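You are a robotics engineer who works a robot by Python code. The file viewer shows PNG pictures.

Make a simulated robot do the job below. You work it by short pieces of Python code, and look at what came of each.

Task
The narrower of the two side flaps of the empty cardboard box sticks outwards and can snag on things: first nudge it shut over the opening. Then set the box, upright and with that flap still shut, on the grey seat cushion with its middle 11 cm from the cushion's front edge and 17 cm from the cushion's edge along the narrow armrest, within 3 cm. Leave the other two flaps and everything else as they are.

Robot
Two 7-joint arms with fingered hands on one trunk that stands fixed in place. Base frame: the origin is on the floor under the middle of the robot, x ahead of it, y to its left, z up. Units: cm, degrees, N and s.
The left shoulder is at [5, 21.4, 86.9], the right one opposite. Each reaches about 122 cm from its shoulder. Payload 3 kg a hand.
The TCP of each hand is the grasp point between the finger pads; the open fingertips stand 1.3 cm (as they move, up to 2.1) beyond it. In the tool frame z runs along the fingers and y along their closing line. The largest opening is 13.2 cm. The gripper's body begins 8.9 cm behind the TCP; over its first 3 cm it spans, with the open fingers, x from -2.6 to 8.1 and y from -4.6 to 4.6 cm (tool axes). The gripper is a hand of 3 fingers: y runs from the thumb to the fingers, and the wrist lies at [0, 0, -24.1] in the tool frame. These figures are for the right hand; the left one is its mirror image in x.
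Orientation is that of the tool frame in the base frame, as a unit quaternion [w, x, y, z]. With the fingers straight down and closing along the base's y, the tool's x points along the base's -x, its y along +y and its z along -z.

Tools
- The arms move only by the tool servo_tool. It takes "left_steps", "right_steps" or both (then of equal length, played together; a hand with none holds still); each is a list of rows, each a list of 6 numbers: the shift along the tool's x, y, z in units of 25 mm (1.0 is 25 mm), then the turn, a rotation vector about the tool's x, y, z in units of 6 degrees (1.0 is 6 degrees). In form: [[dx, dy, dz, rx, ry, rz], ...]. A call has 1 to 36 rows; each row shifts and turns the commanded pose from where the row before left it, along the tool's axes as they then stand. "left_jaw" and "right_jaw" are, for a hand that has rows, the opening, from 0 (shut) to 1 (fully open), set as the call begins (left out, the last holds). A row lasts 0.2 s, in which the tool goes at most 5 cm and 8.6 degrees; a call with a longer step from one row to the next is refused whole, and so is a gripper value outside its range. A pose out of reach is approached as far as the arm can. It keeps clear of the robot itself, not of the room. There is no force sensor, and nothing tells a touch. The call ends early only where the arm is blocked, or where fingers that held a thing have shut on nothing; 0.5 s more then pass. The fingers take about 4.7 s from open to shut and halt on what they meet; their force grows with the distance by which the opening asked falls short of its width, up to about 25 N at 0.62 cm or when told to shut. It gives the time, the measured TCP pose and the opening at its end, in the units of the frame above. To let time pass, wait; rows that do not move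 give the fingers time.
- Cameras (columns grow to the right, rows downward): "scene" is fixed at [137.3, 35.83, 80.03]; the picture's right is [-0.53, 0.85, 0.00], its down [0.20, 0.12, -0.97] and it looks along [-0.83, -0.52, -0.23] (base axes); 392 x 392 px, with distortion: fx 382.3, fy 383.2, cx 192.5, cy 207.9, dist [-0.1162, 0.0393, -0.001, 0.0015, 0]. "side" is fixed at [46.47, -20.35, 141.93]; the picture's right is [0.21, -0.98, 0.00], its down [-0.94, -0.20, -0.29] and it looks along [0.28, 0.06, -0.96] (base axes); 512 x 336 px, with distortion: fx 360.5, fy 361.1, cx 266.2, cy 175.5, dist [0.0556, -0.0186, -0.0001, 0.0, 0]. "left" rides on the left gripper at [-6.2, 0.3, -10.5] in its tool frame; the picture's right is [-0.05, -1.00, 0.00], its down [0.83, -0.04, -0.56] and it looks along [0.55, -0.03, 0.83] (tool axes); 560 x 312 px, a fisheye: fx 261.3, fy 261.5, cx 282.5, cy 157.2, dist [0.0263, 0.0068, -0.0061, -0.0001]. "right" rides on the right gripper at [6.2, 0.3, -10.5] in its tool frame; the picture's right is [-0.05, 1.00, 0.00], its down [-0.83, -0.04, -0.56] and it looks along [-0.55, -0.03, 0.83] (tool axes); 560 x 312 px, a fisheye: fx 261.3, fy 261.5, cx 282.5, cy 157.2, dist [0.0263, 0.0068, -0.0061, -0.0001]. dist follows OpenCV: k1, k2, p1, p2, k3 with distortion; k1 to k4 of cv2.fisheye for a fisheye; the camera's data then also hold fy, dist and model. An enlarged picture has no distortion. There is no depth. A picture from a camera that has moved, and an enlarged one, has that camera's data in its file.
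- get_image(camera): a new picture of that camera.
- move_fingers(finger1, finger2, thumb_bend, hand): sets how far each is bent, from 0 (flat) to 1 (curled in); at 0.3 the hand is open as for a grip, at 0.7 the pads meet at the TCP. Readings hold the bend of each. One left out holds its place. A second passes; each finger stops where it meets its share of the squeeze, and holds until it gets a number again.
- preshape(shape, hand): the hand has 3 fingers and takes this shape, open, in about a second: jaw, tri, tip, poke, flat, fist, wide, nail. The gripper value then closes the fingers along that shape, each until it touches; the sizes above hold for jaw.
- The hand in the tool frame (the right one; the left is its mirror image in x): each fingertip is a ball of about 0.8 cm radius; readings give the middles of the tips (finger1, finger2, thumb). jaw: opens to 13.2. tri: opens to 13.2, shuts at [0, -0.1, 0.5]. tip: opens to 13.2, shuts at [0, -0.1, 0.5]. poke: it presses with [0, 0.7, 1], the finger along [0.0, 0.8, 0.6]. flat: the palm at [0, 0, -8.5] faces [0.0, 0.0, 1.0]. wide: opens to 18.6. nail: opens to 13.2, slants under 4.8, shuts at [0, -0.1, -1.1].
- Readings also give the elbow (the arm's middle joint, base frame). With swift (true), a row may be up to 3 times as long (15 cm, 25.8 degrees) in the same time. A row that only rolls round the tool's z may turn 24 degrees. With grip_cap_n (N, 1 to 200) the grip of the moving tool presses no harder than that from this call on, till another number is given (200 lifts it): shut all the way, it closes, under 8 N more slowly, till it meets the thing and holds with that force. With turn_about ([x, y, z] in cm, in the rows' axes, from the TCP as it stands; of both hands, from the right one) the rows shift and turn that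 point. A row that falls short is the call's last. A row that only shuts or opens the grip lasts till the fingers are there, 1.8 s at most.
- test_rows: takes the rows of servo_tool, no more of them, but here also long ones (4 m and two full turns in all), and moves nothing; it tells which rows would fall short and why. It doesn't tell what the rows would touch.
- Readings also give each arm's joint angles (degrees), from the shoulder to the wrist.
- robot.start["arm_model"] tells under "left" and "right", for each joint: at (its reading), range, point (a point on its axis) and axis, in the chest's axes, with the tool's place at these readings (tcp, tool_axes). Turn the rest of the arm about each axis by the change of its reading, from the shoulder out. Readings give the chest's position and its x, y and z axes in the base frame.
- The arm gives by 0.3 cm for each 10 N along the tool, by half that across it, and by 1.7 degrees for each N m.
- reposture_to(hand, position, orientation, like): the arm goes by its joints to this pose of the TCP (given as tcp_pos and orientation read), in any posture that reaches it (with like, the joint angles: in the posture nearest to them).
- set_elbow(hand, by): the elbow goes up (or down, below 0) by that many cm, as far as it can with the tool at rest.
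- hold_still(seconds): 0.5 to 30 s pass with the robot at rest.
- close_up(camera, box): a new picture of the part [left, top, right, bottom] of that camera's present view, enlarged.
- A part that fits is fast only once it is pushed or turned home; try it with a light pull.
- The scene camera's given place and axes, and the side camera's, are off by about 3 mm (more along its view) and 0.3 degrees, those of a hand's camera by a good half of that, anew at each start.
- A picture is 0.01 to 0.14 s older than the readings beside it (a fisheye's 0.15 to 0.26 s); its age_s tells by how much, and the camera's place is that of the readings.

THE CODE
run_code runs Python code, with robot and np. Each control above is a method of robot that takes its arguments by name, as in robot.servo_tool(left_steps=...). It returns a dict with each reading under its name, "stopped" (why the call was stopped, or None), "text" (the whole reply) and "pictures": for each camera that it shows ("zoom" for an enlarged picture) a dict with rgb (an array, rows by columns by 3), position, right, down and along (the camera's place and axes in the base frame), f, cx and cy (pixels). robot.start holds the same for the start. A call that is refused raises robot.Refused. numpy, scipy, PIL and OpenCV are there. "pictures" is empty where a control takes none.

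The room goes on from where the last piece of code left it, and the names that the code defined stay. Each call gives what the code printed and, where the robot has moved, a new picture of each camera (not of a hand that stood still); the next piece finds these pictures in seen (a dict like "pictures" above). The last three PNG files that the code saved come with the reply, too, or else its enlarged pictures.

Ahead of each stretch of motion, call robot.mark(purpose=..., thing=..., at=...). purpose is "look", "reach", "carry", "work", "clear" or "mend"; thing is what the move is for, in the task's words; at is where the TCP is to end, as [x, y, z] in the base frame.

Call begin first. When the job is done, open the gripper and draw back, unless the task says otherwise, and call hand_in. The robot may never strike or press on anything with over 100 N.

Request:
begin()

```text
The code runs in /workdir/runs/start0.
t: 0.0
left_tcp_pos: [83.46, 25.46, 67.6]
left_orientation: [0.0, 0.075, 0.997, 0.0]
left_grip_width: 13.17
left_shape: jaw
left_bend: [0.3, 0.3, 0.3]
left_fingertips: [[-1.26, 7.38, 0.54], [1.14, 7.36, 0.54], [0.02, -7.5, 0.43]]
left_joint angles: [1.3, 28.8, 1.1, 3.7, -0.1, 26.2, 77.8]
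left_elbow: [60.72, 24.03, 105.94]
right_tcp_pos: [72.31, -44.4, 74.02]
right_orientation: [0.0, 0.075, 0.997, 0.0]
right_grip_width: 13.19
right_shape: jaw
right_bend: [0.3, 0.3, 0.3]
right_fingertips: [[1.2, 7.42, 0.56], [-1.23, 7.43, 0.46], [-0.03, -7.56, 0.35]]
right_joint angles: [22.2, 21.6, -2.6, 13.1, 2.5, 21.0, -100.0]
right_elbow: [53.14, -37.82, 117.64]
chest position: [-0.02, 0.06, 95.44]
chest axes: [[1.0, 0.0, 0.0], [0.0, 1.0, 0.0], [0.0, 0.0, 1.0]]
at 0 s; pictures: scene, right, left, side
```

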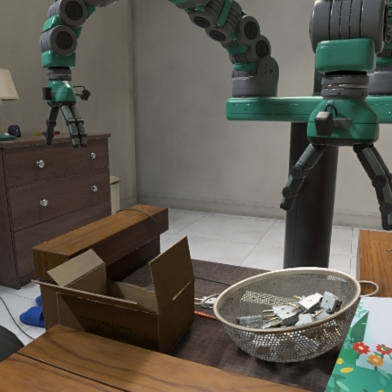

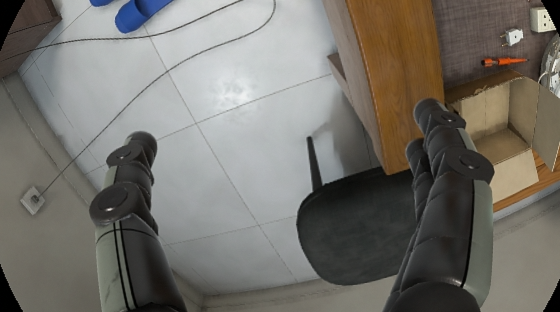

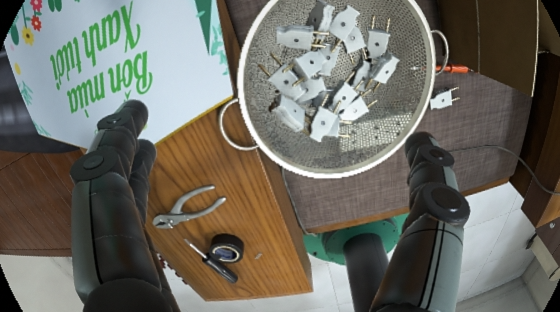

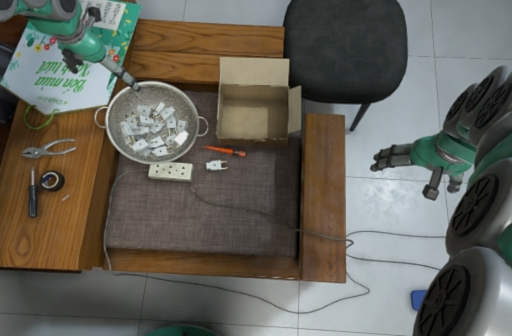

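```python
from PIL import Image
import cv2
def sv(rgb,name,s=1):
    im=Image.fromarray(np.asarray(rgb).astype(np.uint8))
    if s!=1: im=im.resize((int(im.width*s),int(im.height*s)),Image.BICUBIC)
    im.save(name)
print(robot.start.keys())
for k,p in robot.start['pictures'].items():
    print(k,{a:(b if a!='rgb' else b.shape) for a,b in p.items()})
print(robot.start['arm_model'])
z1=robot.close_up(camera='side',box=[195,40,325,170])
z2=robot.close_up(camera='scene',box=[20,200,220,380])
z3=robot.close_up(camera='side',box=[80,70,360,300])
for z in (z1,z2,z3):
    print(z['text']); p=z['pictures']['zoom']; print({a:(b if a!='rgb' else b.shape) for a,b in p.items()})
```

```text
dict_keys(['stopped', 'text', 't', 'left_tcp_pos', 'left_orientation', 'left_grip_width', 'left_shape', 'left_bend', 'left_fingertips', 'left_joint angles', 'left_elbow', 'right_tcp_pos', 'right_orientation', 'right_grip_width', 'right_shape', 'right_bend', 'right_fingertips', 'right_joint angles', 'right_elbow', 'chest position', 'chest axes', 'pictures', 'arm_model'])
scene {'position': array([137.3 ,  35.83,  80.03]), 'right': array([-0.5301,  0.848 ,  0.    ]), 'down': array([ 0.1957,  0.1224, -0.973 ]), 'along': array([-0.8251, -0.5157, -0.2308]), 'f': 382.3, 'cx': 192.5, 'cy': 207.9, 'fy': 383.2, 'dist': array([-0.1162,  0.0393, -0.001 ,  0.0015,  0.    ]), 'model': 'radial', 'age_s': 0.033, 'rgb': (392, 392, 3)}
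right {'position': array([ 66.21, -43.06,  84.53]), 'right': array([ 0.2011,  0.9796, -0.0015]), 'down': array([ 0.8158, -0.1666,  0.5538]), 'along': array([ 0.5422, -0.1126, -0.8326]), 'f': 261.3, 'cx': 282.5, 'cy': 157.2, 'fy': 261.5, 'dist': array([ 0.0263,  0.0068, -0.0061, -0.0001]), 'model': 'fisheye', 'age_s': 0.221, 'rgb': (312, 560, 3)}
left {'position': array([89.66, 24.87, 78.04]), 'right': array([-9.98e-02, -9.95e-01,  8.00e-04]), 'down': array([-0.8268,  0.0834,  0.5563]), 'along': array([-0.5536,  0.0548, -0.831 ]), 'f': 261.3, 'cx': 282.5, 'cy': 157.2, 'fy': 261.5, 'dist': array([ 0.0263,  0.0068, -0.0061, -0.0001]), 'model': 'fisheye', 'age_s': 0.242, 'rgb': (312, 560, 3)}
side {'position': array([ 46.47, -20.35, 141.93]), 'right': array([ 0.2111, -0.9775,  0.    ]), 'down': array([-0.9368, -0.2023, -0.2855]), 'along': array([ 0.2791,  0.0603, -0.9584]), 'f': 360.5, 'cx': 266.2, 'cy': 175.5, 'fy': 361.1, 'dist': array([ 0.0556, -0.0186, -0.0001,  0.    ,  0.    ]), 'model': 'radial', 'age_s': 0.027, 'rgb': (336, 512, 3)}
{'left': {'at': [1.35, 28.85, 1.11, 3.72, -0.11, 26.2, 77.81], 'range': [[-141.0, 141.0], [-24.0, 37.0], [-36.0, 36.0], [-17.0, 37.0], [-164.0, 164.0], [-39.0, 39.0], [-172.0, 172.0]], 'point': [[5.0, 21.37, -8.5], [15.06, 21.61, 10.68], [30.17, 22.11, 11.6], [60.32, 24.0, 10.48], [67.73, 24.45, 8.98], [83.46, 25.43, -3.74], [83.46, 25.42, -9.74]], 'axis': [[0.0, 0.0, 1.0], [-0.0706, 2.9992, 0.0], [-0.1206, -0.0028, 1.9964], [-0.2493, 3.9922, -0.0094], [-0.9783, -0.0606, 0.198], [-0.1858, 2.9942, -0.0012], [0.0002, 0.0004, 1.0]], 'slides': [False, False, False, False, False, False, False], 'tcp': [83.45, 25.42, -27.88], 'tool_axes': [[-0.9887, 0.1502, 0.0001], [0.1502, 0.9887, -0.0004], [-0.0002, -0.0004, -1.0]]}, 'right': {'at': [22.16,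 21.57, -2.6, 13.07, 2.49, 20.98, -99.97], 'range': [[-141.0, 141.0], [-24.0, 37.0], [-36.0, 36.0], [-17.0, 37.0], [-164.0, 164.0], [-39.0, 39.0], [-172.0, 172.0]], 'point': [[5.0, -21.38, -8.5], [12.38, -24.38, 12.57], [25.19, -29.23, 19.04], [53.06, -37.88, 21.89], [59.46, -40.03, 18.45], [72.35, -44.37, 2.76], [72.35, -44.37, -3.24]], 'axis': [[0.0, 0.0, -1.0], [1.1316, 2.7784, 0.0], [0.7911, -0.3222, -1.8084], [1.1995, 3.8128, -0.1546], [0.844, -0.284, -0.455], [0.9568, 2.8433, 0.0003], [-0.0001, 0.0001, -1.0]], 'slides': [False, False, False, False, False, False, False], 'tcp': [72.35, -44.37, -21.37], 'tool_axes': [[-0.9887, 0.15, 0.0001], [0.15, 0.9887, 0.0001], [-0.0001, 0.0001, -1.0]]}}
2.59 times; it has an f, cx and cy of its own
{'position': array([ 46.47, -20.35, 141.93]), 'right': array([ 0.2111, -0.9775,  0.    ]), 'down': array([-0.9368, -0.2023, -0.2855]), 'along': array([ 0.2791,  0.0603, -0.9584]), 'f': 931.9, 'cx': 271.8, 'cy': 346.9, 'age_s': 0.027, 'rgb': (333, 512, 3)}
1.87 times; it has an f, cx and cy of its own
{'position': array([137.3 ,  35.83,  80.03]), 'right': array([-0.5301,  0.848 ,  0.    ]), 'down': array([ 0.1957,  0.1224, -0.973 ]), 'along': array([-0.8251, -0.5157, -0.2308]), 'f': 716.6, 'cx': 339.4, 'cy': 34.4, 'age_s': 0.033, 'rgb': (392, 392, 3)}
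1.46 times; it has an f, cx and cy of its own
{'position': array([ 46.47, -20.35, 141.93]), 'right': array([ 0.2111, -0.9775,  0.    ]), 'down': array([-0.9368, -0.2023, -0.2855]), 'along': array([ 0.2791,  0.0603, -0.9584]), 'f': 525.9, 'cx': 321.7, 'cy': 152.7, 'age_s': 0.027, 'rgb': (333, 512, 3)}
at 0 s; pictures: 002_zoom.png, 003_zoom.png, 004_zoom.png
```

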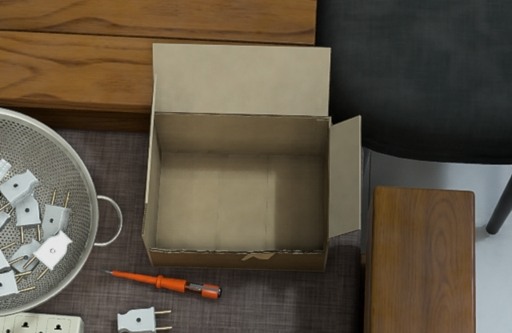

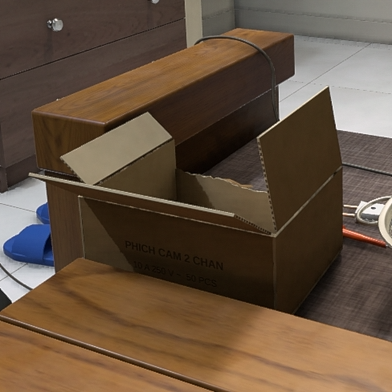

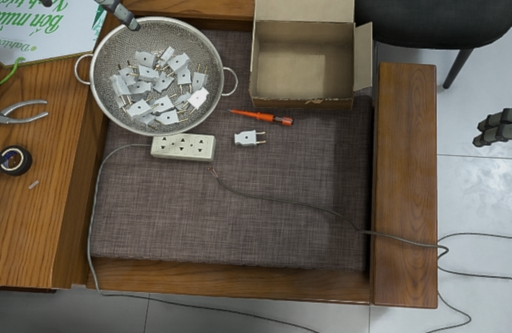

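```python
def ray(p,u,v):
    fx=p['f']; fy=p.get('fy',fx)
    K=np.array([[fx,0,p['cx']],[0,fy,p['cy']],[0,0,1.]])
    pt=np.array([[[u,v]]],float)
    if p.get('model')=='fisheye': n=cv2.fisheye.undistortPoints(pt,K,np.array(p['dist']))[0,0]
    elif p.get('model')=='radial': n=cv2.undistortPoints(pt,K,np.array(p['dist']))[0,0]
    else: n=np.array([(u-p['cx'])/fx,(v-p['cy'])/fy])
    d=n[0]*np.array(p['right'])+n[1]*np.array(p['down'])+np.array(p['along'])
    return np.array(p['position'],float),d/np.linalg.norm(d)
def proj(p,X):
    X=np.atleast_2d(np.array(X,float))-p['position']
    c=np.stack([X@p['right'],X@p['down'],X@p['along']],1)
    fx=p['f']; fy=p.get('fy',fx)
    K=np.array([[fx,0,p['cx']],[0,fy,p['cy']],[0,0,1.]])
    if p.get('model')=='fisheye': return cv2.fisheye.projectPoints(c[None],np.zeros(3),np.zeros(3),K,np.array(p['dist']))[0][0]
    D=np.array(p['dist']) if p.get('model')=='radial' else np.zeros(5)
    return cv2.projectPoints(c,np.zeros(3),np.zeros(3),K,D)[0][:,0]
def tri(*obs):
    A=np.zeros((3,3));b=np.zeros(3);rs=[]
    for p,u,v in obs:
        o,d=ray(p,u,v);M=np.eye(3)-np.outer(d,d);A+=M;b+=M@o;rs.append((o,M))
    X=np.linalg.solve(A,b)
    return X.round(2),[round(float(np.linalg.norm(M@(X-o))),2) for o,M in rs]
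def onz(p,u,v,z):
    o,d=ray(p,u,v);return (o+d*(z-o[2])/d[2]).round(2)
def zoom(cam,box,name,s=2):
    p=robot.close_up(camera=cam,box=box)['pictures']['zoom']
    p=dict(p); sv(p['rgb'],name,s)
    q=dict(p); q['f']=p['f']*s; q['cx']=(p['cx']+.5)*s-.5; q['cy']=(p['cy']+.5)*s-.5
    q['rgb']=np.array(Image.open(name)); return q
A=zoom('side',[205,50,315,155],'a.png',2.5)
B=zoom('scene',[25,225,205,365],'b.png',3)
C=zoom('right',[420,20,560,230],'c.png',3)
```

```text
at 0 s; pictures: a.png, b.png, c.png
```

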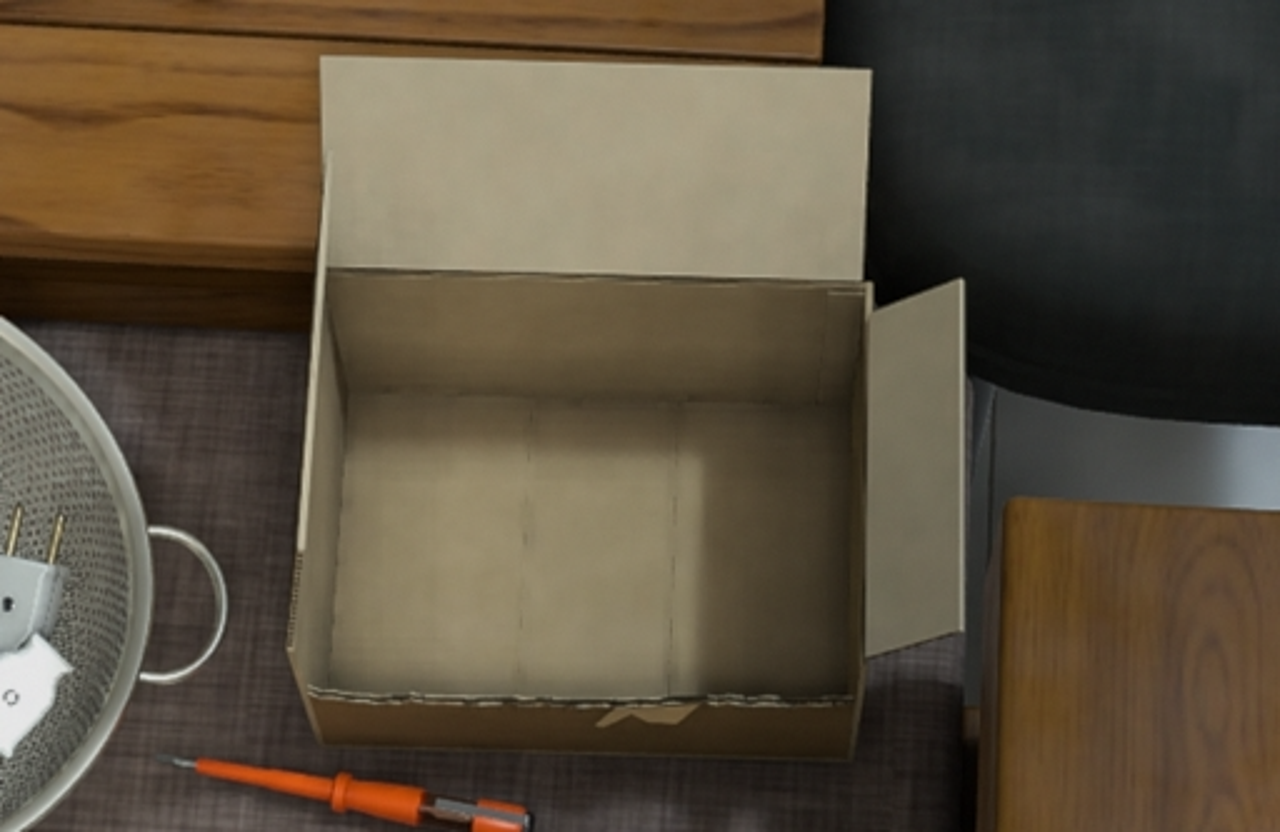

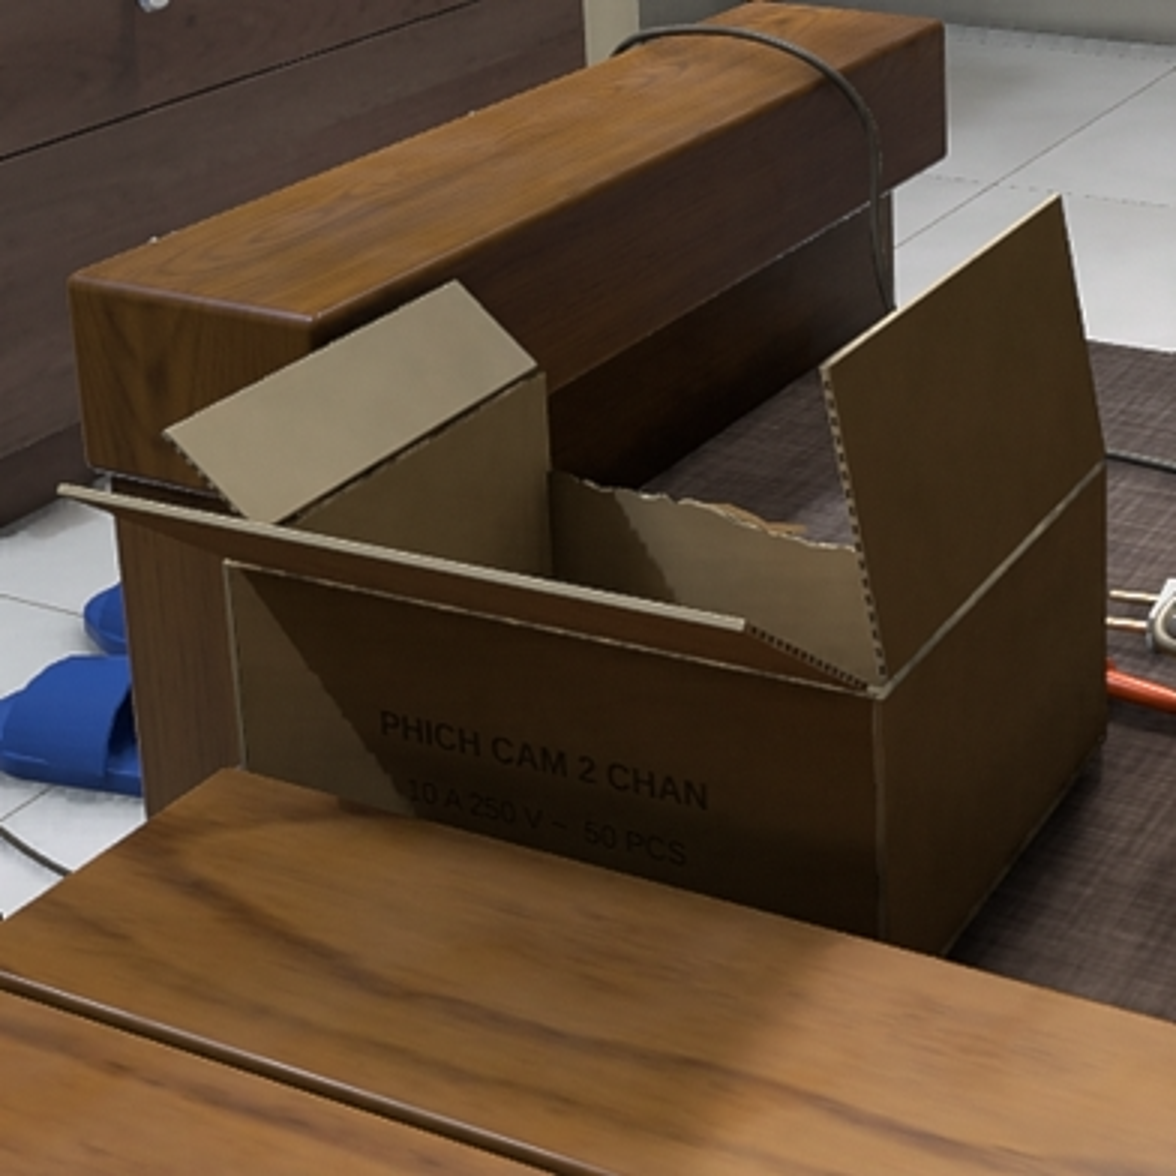

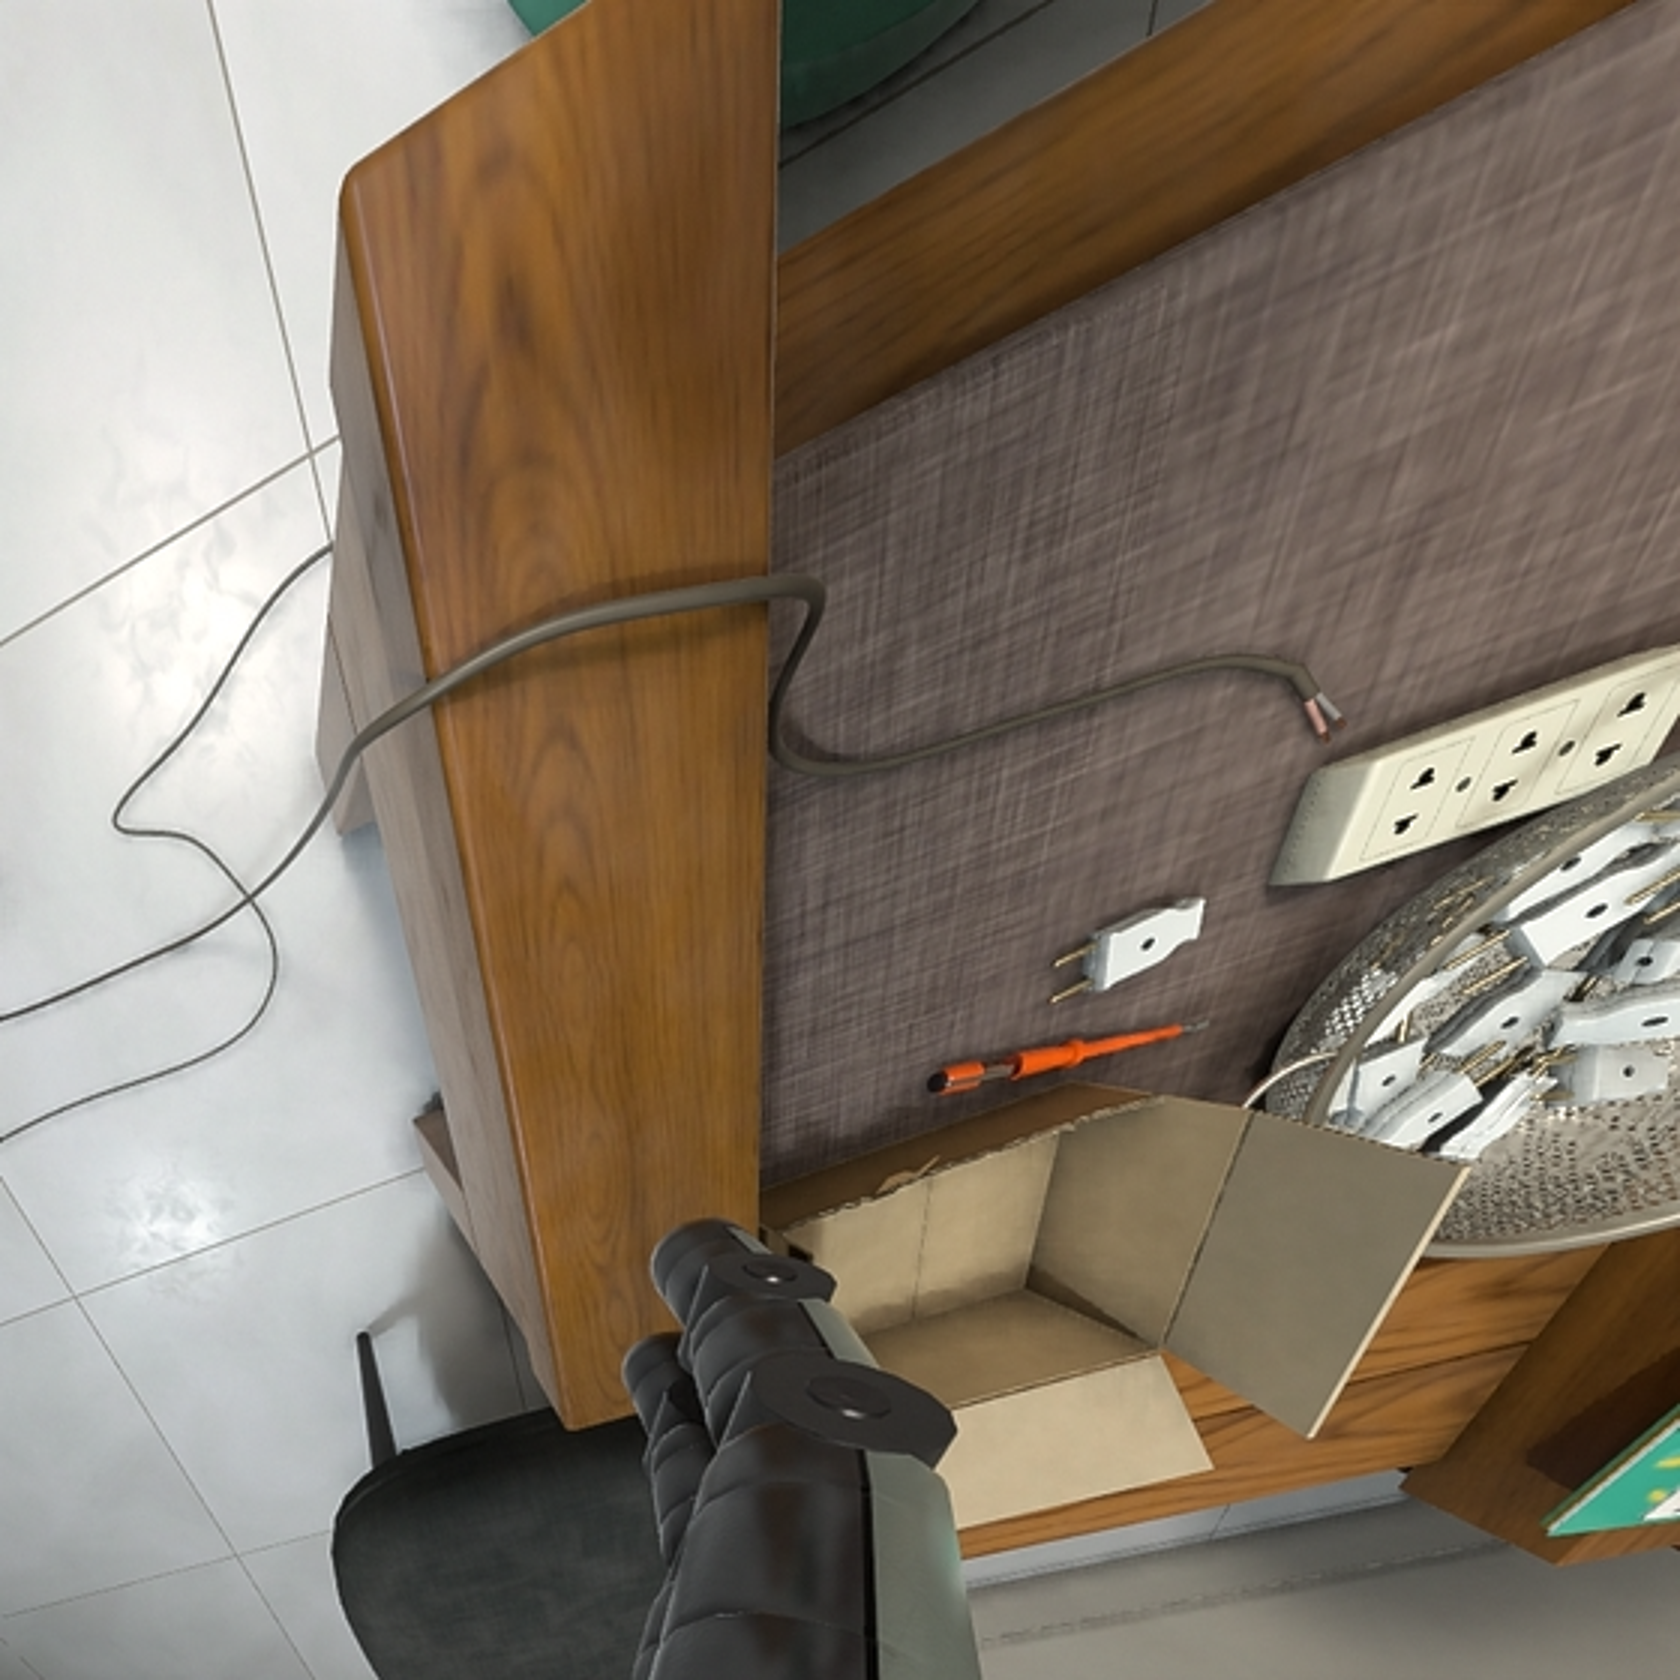

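```python
print({k:v for k,v in C.items() if k!='rgb'})
pts={
'narrow flap tip far':[(A,961,279),(B,166,432)],
'narrow flap tip near':[(A,962,630),(B,456,281)],
'narrow hinge near':[(A,866,657),(B,538,369)],
'narrow hinge far':[(A,870,315),(B,262,530)],
'long flap tip R':[(A,871,70),(B,60,488)],
'long flap tip L':[(A,321,57),(B,745,622),(C,1212,1467)],
'wide flap tip far':[(A,330,153),(B,825,368),(C,1311,1436)],
'wide flap tip near':[(A,302,550),(B,1058,195),(C,1468,1166)],
'wide hinge far':[(A,325,268),(B,880,692),(C,1163,1350)],
'wide hinge near':[(A,290,650),(B,1104,463),(C,1250,1110)],
'top far R':[(A,872,284),(B,226,562)],
'bottom near L':[(A,322,743),(B,1106,742),(C,1070,1081)],
'torn L':[(A,310,690),(C,1160,1096)],
'torn R':[(A,853,698),(B,552,472)],
'inner bottom far L':[(A,348,393),(C,1027,1288)],
'armrest far in':[(A,1006,499),(B,312,322)],
}
for k,o in pts.items(): print(k,*tri(*o))
D=zoom('side',[180,130,360,300],'a.png',3)
E=zoom('scene',[100,190,300,340],'b.png',3)
F=zoom('left',[280,20,560,260],'c.png',2.5)
```

```text
{'position': array([ 66.21, -43.06,  84.53]), 'right': array([ 0.2011,  0.9796, -0.0015]), 'down': array([ 0.8158, -0.1666,  0.5538]), 'along': array([ 0.5422, -0.1126, -0.8326]), 'f': 645.0, 'cx': 296.79999999999995, 'cy': 1384.3000000000002, 'age_s': 0.221}
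narrow flap tip far [ 99.   -18.38  54.04] [0.18, 0.18]
narrow flap tip near [ 86.14 -20.81  54.08] [0.19, 0.19]
narrow hinge near [ 85.66 -17.83  51.5 ] [0.18, 0.18]
narrow hinge far [ 98.39 -15.47  51.61] [0.17, 0.17]
long flap tip R [105.23 -13.9   55.85] [0.18, 0.18]
long flap tip L [101.71   4.65  55.73] [0.22, 0.11, 0.22]
wide flap tip far [96.07  2.5  59.19] [0.18, 0.07, 0.17]
wide flap tip near [82.04 -0.15 59.22] [0.21, 0.12, 0.19]
wide hinge far [96.13  3.8  51.27] [0.34, 0.16, 0.24]
wide hinge near [81.81  1.24 51.1 ] [0.25, 0.17, 0.27]
top far R [ 99.78 -15.27  51.3 ] [0.18, 0.18]
bottom near L [81.9   1.33 42.16] [0.3, 0.18, 0.25]
torn L [82.02  1.18 47.01] [0.3, 0.3]
torn R [ 85.57 -17.58  47.97] [0.2, 0.2]
inner bottom far L [96.14  3.87 42.42] [0.15, 0.15]
armrest far in [ 91.22 -21.47  54.12] [0.05, 0.05]
at 0 s; pictures: a.png, b.png, c.png
```

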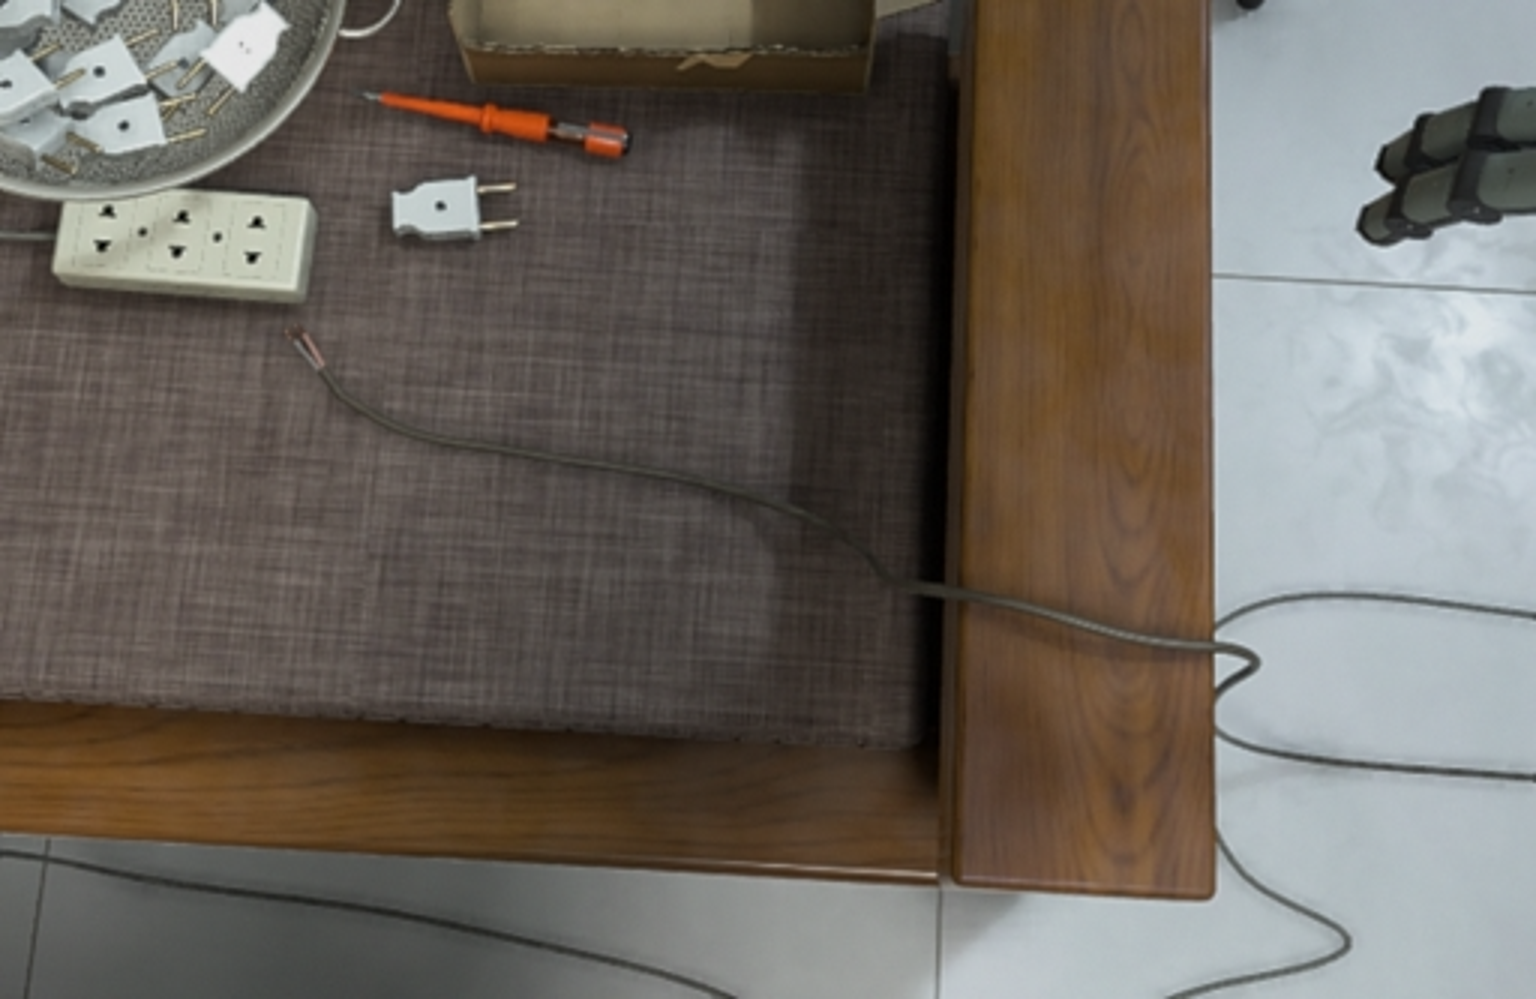

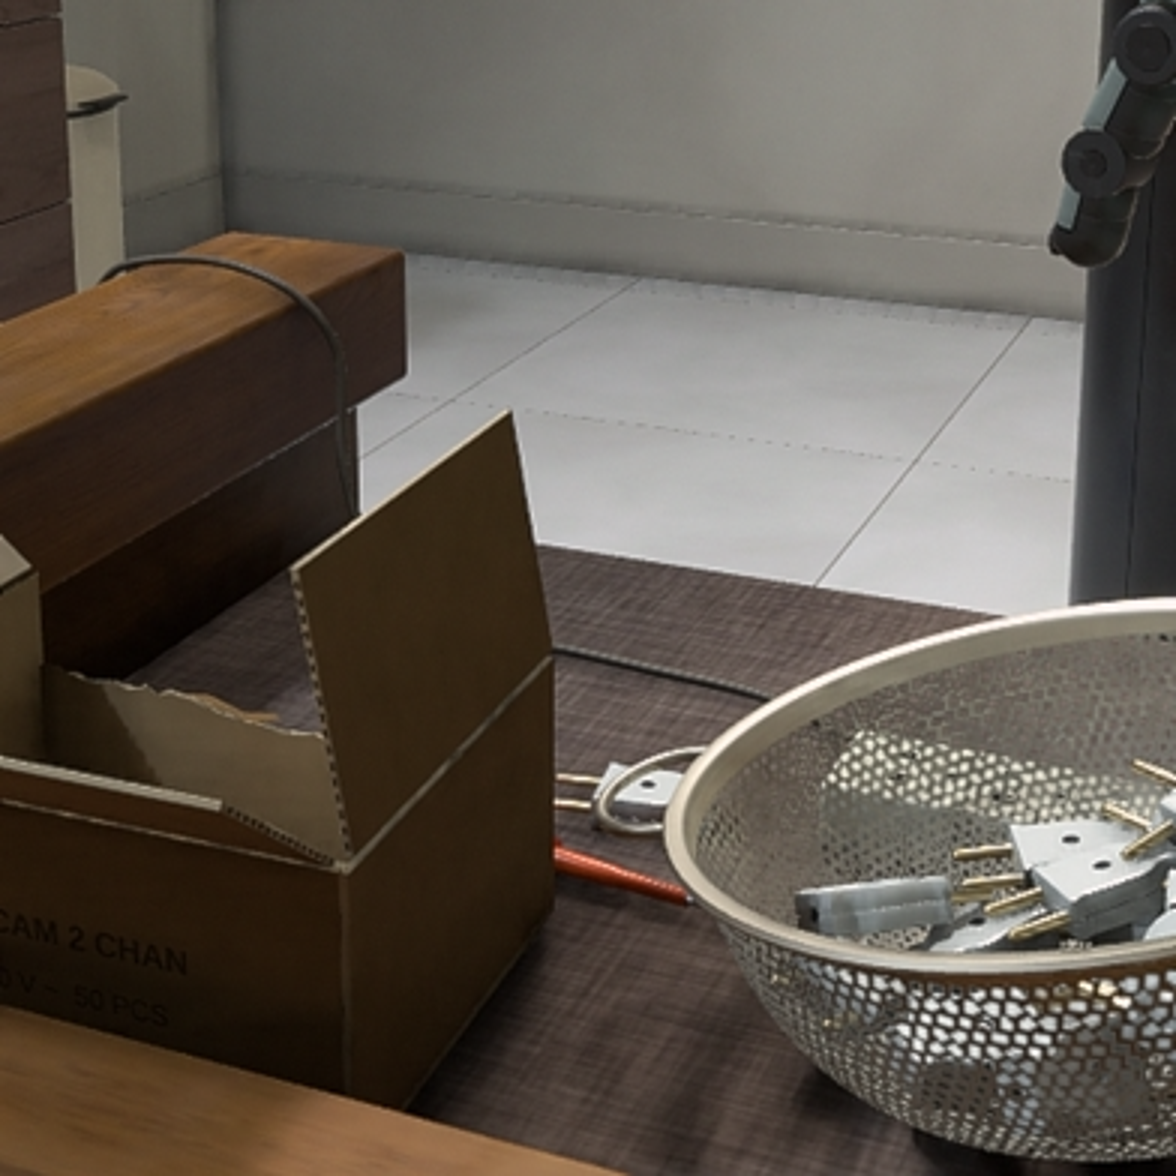

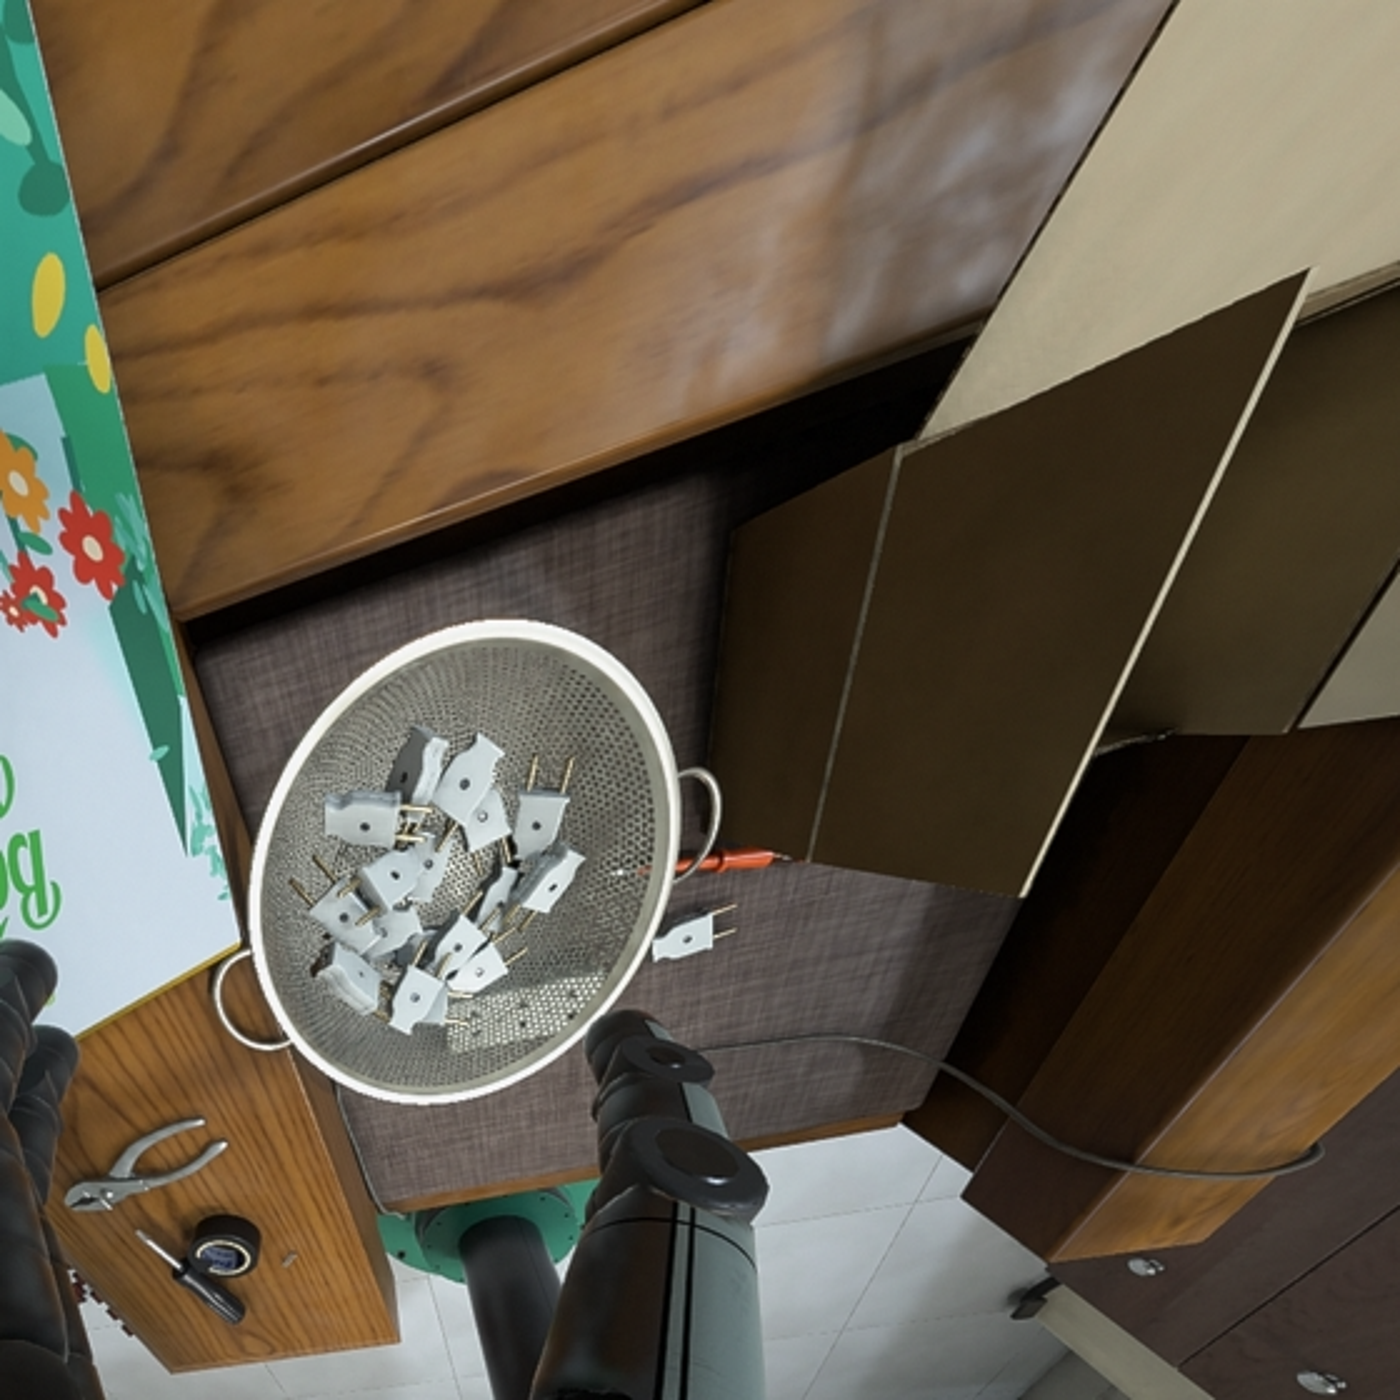

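```python
print('cord tip',*tri((D,300,330),(C,1327,738)))
print('plug screw',*tri((D,441,206),(C,1148,943),(F,687,939),(E,648,785)))
print('corner',*tri((D,922,747),(F,920,1108)))
print('armrest near in top',*tri((D,955,885),(E,402,251),(F,1052,1260)))
print('armrest near out top',*tri((D,1214,897),(E,232,232),(C,349,170)))
for z in (42.0,):
    fe=[onz(D,u,v,z) for u,v in [(0,699),(300,713),(600,733),(900,749)]]
    print('front',fe)
    print('frontC',[onz(C,u,v,z) for u,v in [(776,463),(1000,340),(1300,180),(1640,0)]])
    print('frontE',[onz(E,u,v,z) for u,v in [(540,545),(815,585),(995,614)]])
    print('frontF',[onz(F,u,v,z) for u,v in [(390,1203),(590,1168),(750,1138),(900,1111)]])
    print('right edge D',[onz(D,u,v,z) for u,v in [(922,735),(930,500),(940,250),(946,100)]])
    print('right edge F',[onz(F,u,v,z) for u,v in [(922,1105),(970,1005),(1020,902)]])
    print('right edge E',[onz(E,u,v,z) for u,v in [(125,680),(200,628),(290,568)]])
    print('right edge A',[onz(A,u,v,z) for u,v in [(970,390),(964,660)]])
    print('cord',[onz(D,u,v,z+.3) for u,v in [(300,330),(340,395),(420,437),(560,457),(690,480),(800,513),(850,545)]])
    print('cordC',[onz(C,u,v,z+.3) for u,v in [(1327,738),(1290,670),(1220,661),(1080,702),(940,750),(830,770),(785,755)]])
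```

```text
cord tip [67.77  6.38 42.16] [0.17, 0.17]
plug screw [74.82  0.99 43.53] [0.28, 0.27, 0.09, 0.17]
corner [ 54.91 -26.77  41.68] [0.02, 0.02]
armrest near in top [ 48.96 -28.21  54.13] [0.08, 0.25, 0.26]
armrest near out top [ 50.41 -38.31  54.29] [0.2, 0.32, 0.23]
front [array([48.05, 15.25, 42.  ]), array([50.36,  1.54, 42.  ]), array([ 52.4 , -12.18,  42.  ]), array([ 54.6 , -25.79,  42.  ])]
frontC [array([ 53.81, -20.73,  42.  ]), array([ 52.46, -12.96,  42.  ]), array([51.  , -3.87, 42.  ]), array([49.61,  4.95, 42.  ])]
frontE [array([ 53.08, -17.1 ,  42.  ]), array([50.71, -3.73, 42.  ]), array([49.58,  4.48, 42.  ])]
frontF [array([47.03, 23.4 , 42.  ]), array([50.28,  2.89, 42.  ]), array([ 52.9 , -11.87,  42.  ]), array([ 55.01, -24.64,  42.  ])]
right edge D [array([ 55.43, -26.66,  42.  ]), array([ 66.23, -24.98,  42.  ]), array([ 78.52, -23.14,  42.  ]), array([ 86.32, -21.97,  42.  ])]
right edge F [array([ 55.56, -26.29,  42.  ]), array([ 66.16, -24.44,  42.  ]), array([ 74.61, -23.  ,  42.  ])]
right edge E [array([ 75.2 , -23.38,  42.  ]), array([ 69.43, -24.32,  42.  ]), array([ 61.79, -25.41,  42.  ])]
right edge A [array([101.7 , -19.47,  42.  ]), array([ 90.58, -21.33,  42.  ])]
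cord [array([67.91,  6.38, 42.3 ]), array([65.2 ,  3.64, 42.3 ]), array([64.02, -0.63, 42.3 ]), array([64.49, -7.38, 42.3 ]), array([ 64.71, -13.67,  42.3 ]), array([ 64.27, -19.09,  42.3 ]), array([ 63.28, -21.69,  42.3 ])]
cordC [array([67.61,  6.13, 42.3 ]), array([64.71,  3.02, 42.3 ]), array([63.75, -0.23, 42.3 ]), array([63.93, -5.8 , 42.3 ]), array([ 64.39, -11.57,  42.3 ]), array([ 64.08, -16.51,  42.3 ]), array([ 63.09, -18.74,  42.3 ])]
at 0 s; pictures: none, as the robot has not moved
```

```python
G=zoom('scene',[265,40,392,240],'a.png',2.5)
H=zoom('scene',[20,50,120,160],'b.png',2.5)
I=zoom('side',[270,0,500,220],'c.png',2.5)
th=np.radians(10.7);U=np.array([np.cos(th),np.sin(th),0]);V=np.array([-np.sin(th),np.cos(th),0]);Z=np.array([0,0,1.])
c0=np.array([90.8,-7.0,0])
def tb(X): X=np.array(X)-c0; return np.array([X@U,X@V,X[2]]).round(2)
def fb(u,v,z): return c0+u*U+v*V+z*Z
for k,o in pts.items(): print(k,tb(tri(*o)[0]))
def onplane(p,u,v,P,n):
    o,d=ray(p,u,v);return o+d*((P-o)@n)/(d@n)
print('torn',[tb(onplane(B,u,v,fb(-7.15,0,0),U)) for u,v in [(552,472),(600,487),(660,495),(720,505),(760,530),(810,543),(855,549)]])
print('screwdriver',[tb(onz(A,u,v,42.8)) for u,v in [(165,760),(200,766),(340,792),(420,806),(528,820)]])
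```

```text
narrow flap tip far [  5.94 -12.7   54.04]
narrow flap tip near [ -7.14 -12.7   54.08]
narrow hinge near [-7.06 -9.69 51.5 ]
narrow hinge far [ 5.89 -9.73 51.61]
long flap tip R [12.9  -9.46 55.85]
long flap tip L [12.88  9.42 55.73]
wide flap tip far [ 6.94  8.36 59.19]
wide flap tip near [-7.34  8.36 59.22]
wide hinge far [ 7.24  9.62 51.27]
wide hinge near [-7.3   9.77 51.1 ]
top far R [ 7.29 -9.79 51.3 ]
bottom near L [-7.2   9.84 42.16]
torn L [-7.11  9.67 47.01]
torn R [-7.1  -9.43 47.97]
inner bottom far L [ 7.27  9.69 42.42]
armrest far in [ -2.27 -14.3   54.12]
torn [array([-7.15, -9.22, 47.95]), array([-7.15, -7.42, 47.72]), array([-7.15, -5.19, 47.81]), array([-7.15, -3.01, 47.83]), array([-7.15, -1.6 , 47.22]), array([-7.15,  0.15, 47.09]), array([-7.15,  1.72, 47.16])]
screwdriver [array([-7.96, 15.42, 42.8 ]), array([-8.16, 14.11, 42.8 ]), array([-9.04,  8.9 , 42.8 ]), array([-9.52,  5.95, 42.8 ]), array([-9.96,  1.97, 42.8 ])]
at 0 s; pictures: a.png, b.png, c.png
```

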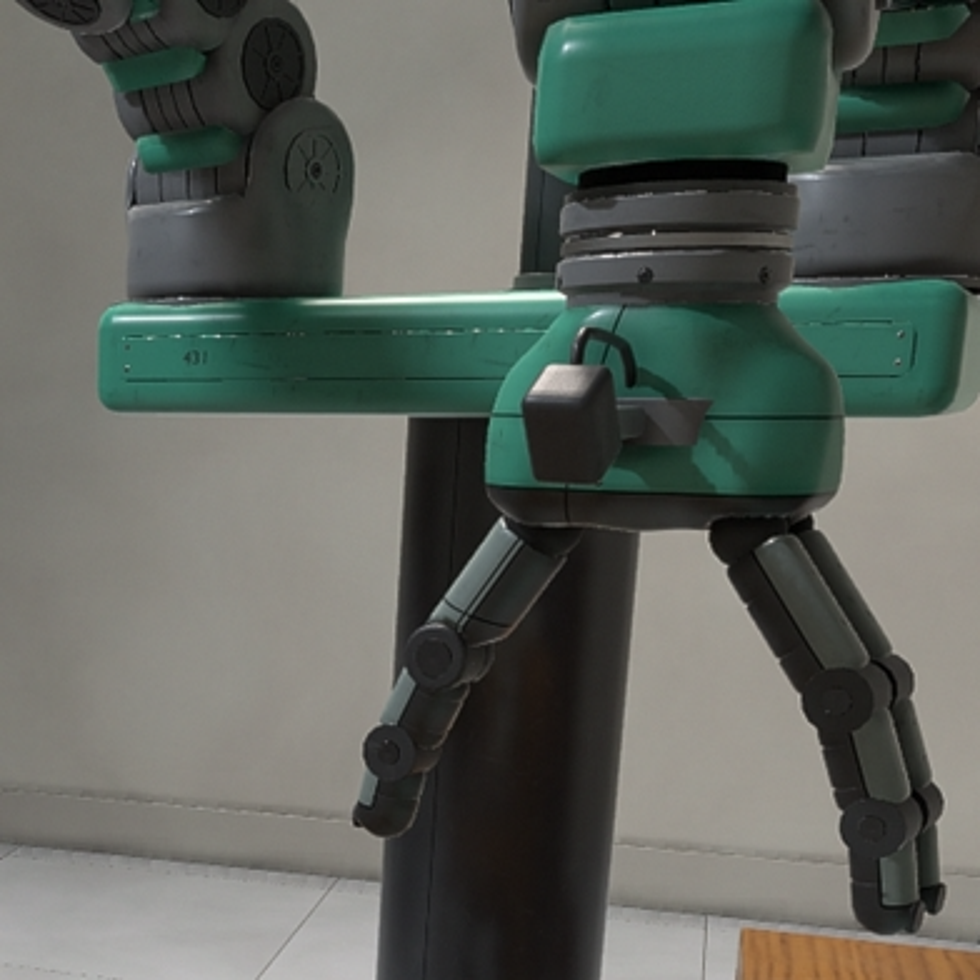

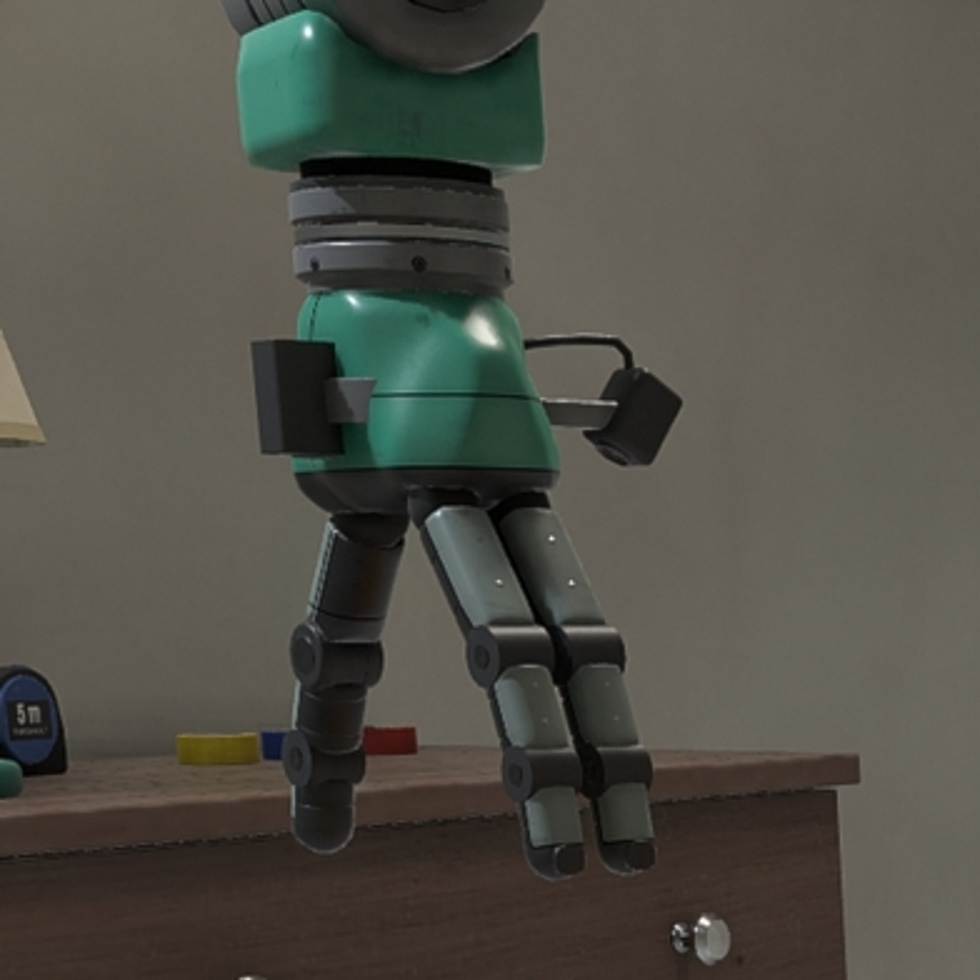

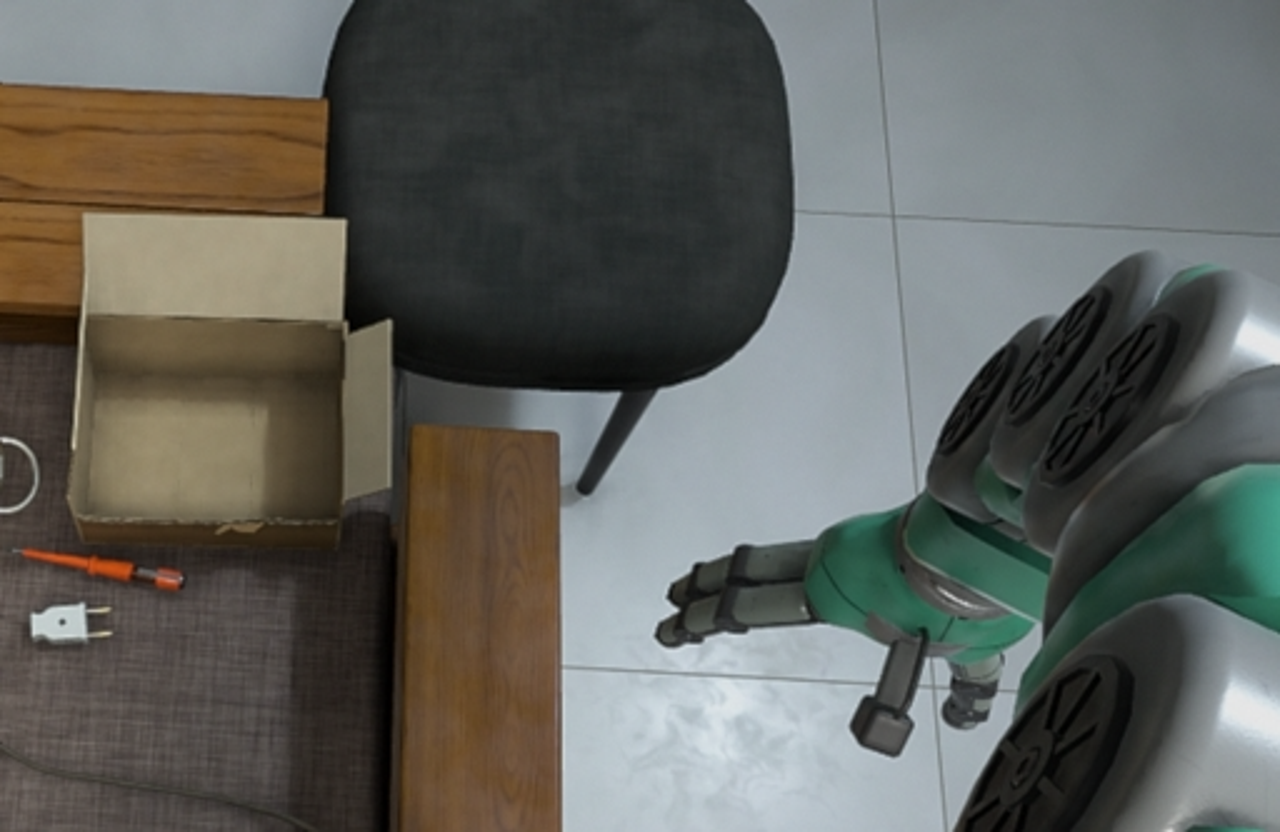

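```python
from scipy.spatial.transform import Rotation as Rot, Slerp
def q2R(q): return Rot.from_quat([q[1],q[2],q[3],q[0]]).as_matrix()
S=robot.start
RR=q2R(S['right_orientation']);PR=np.array(S['right_tcp_pos'])
RL=q2R(S['left_orientation']);PL=np.array(S['left_tcp_pos'])
for t in [(-5,0,-11),(-4,0,-11),(0,0,-11),(6.2,0.3,-10.5),(0,-6,-11)]:
    print(t,proj(I,PR+RR@np.array(t)),proj(H,PR+RR@np.array(t)))
print('block',[(RR.T@(onplane(H,u,v,PR,RR[:,1])-PR)).round(1) for u,v in [(268,340),(275,455),(350,400)]])
print('cam',[(RR.T@(onplane(H,u,v,PR,RR[:,1])-PR)).round(1) for u,v in [(670,400),(635,465),(640,368)]])
print('finger',[(RL.T@(onplane(G,u,v,PL-2.1*RL[:,0],RL[:,0])-PL)).round(1) for u,v in [(735,540),(836,703),(872,828),(875,905)]])
J=zoom('side',[0,0,150,100],'a.png',2.5)
K_=zoom('right',[270,110,470,300],'b.png',2)
# cord 3D
def cord3(p1,pl,p2,pl2):
    P2=np.array(pl2,float);s=np.linspace(0,len(P2)-1,200);Q=np.stack([np.interp(s,np.arange(len(P2)),P2[:,i]) for i in (0,1)],1)
    for u,v in pl:
        r=[tri((p1,u,v),(p2,*q)) for q in Q];i=np.argmin([x[1][0] for x in r]);print(r[i])
cord3(F,[(780,1041),(830,1038),(880,1043),(930,1060),(980,1088),(1030,1128)],D,[(420,437),(560,457),(690,480),(750,497),(800,513),(850,545),(885,578),(915,588),(960,595)])
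```

```text
(-5, 0, -11) [[947.56390617 493.58911266]] [[240.16906055 437.01382058]]
(-4, 0, -11) [[942.58006695 512.98112312]] [[273.9905667  438.50777045]]
(0, 0, -11) [[922.20348923 592.26594571]] [[403.95241073 444.2483924 ]]
(6.2, 0.3, -10.5) [[877.19708677 721.3126614 ]] [[596.70942094 469.19505987]]
(0, -6, -11) [[1058.5089794   638.68540683]] [[298.38788378 451.10202671]]
block [array([ -3.9,   0. , -13.7]), array([ -4. ,   0. , -10.6]), array([ -1.6,   0. , -12.2])]
cam [array([  9.2,   0. , -12.7]), array([  7.8,   0. , -10.7]), array([  8.2,   0. , -13.6])]
finger [array([-2.1,  3.2, -8.8]), array([-2.1,  6.1, -4.8]), array([-2.1,  7.3, -1.7]), array([-2.1,  7.6,  0.3])]
(array([64.52, -9.95, 42.51]), [0.03, 0.03])
(array([ 64.63, -13.54,  42.88]), [0.03, 0.03])
(array([ 64.24, -17.09,  43.57]), [0.01, 0.01])
(array([ 63.58, -19.49,  45.47]), [0.01, 0.01])
(array([ 62.4 , -21.48,  47.84]), [0.0, 0.0])
(array([ 61.88, -21.06,  51.78]), [0.01, 0.01])
at 0 s; pictures: a.png, b.png
```

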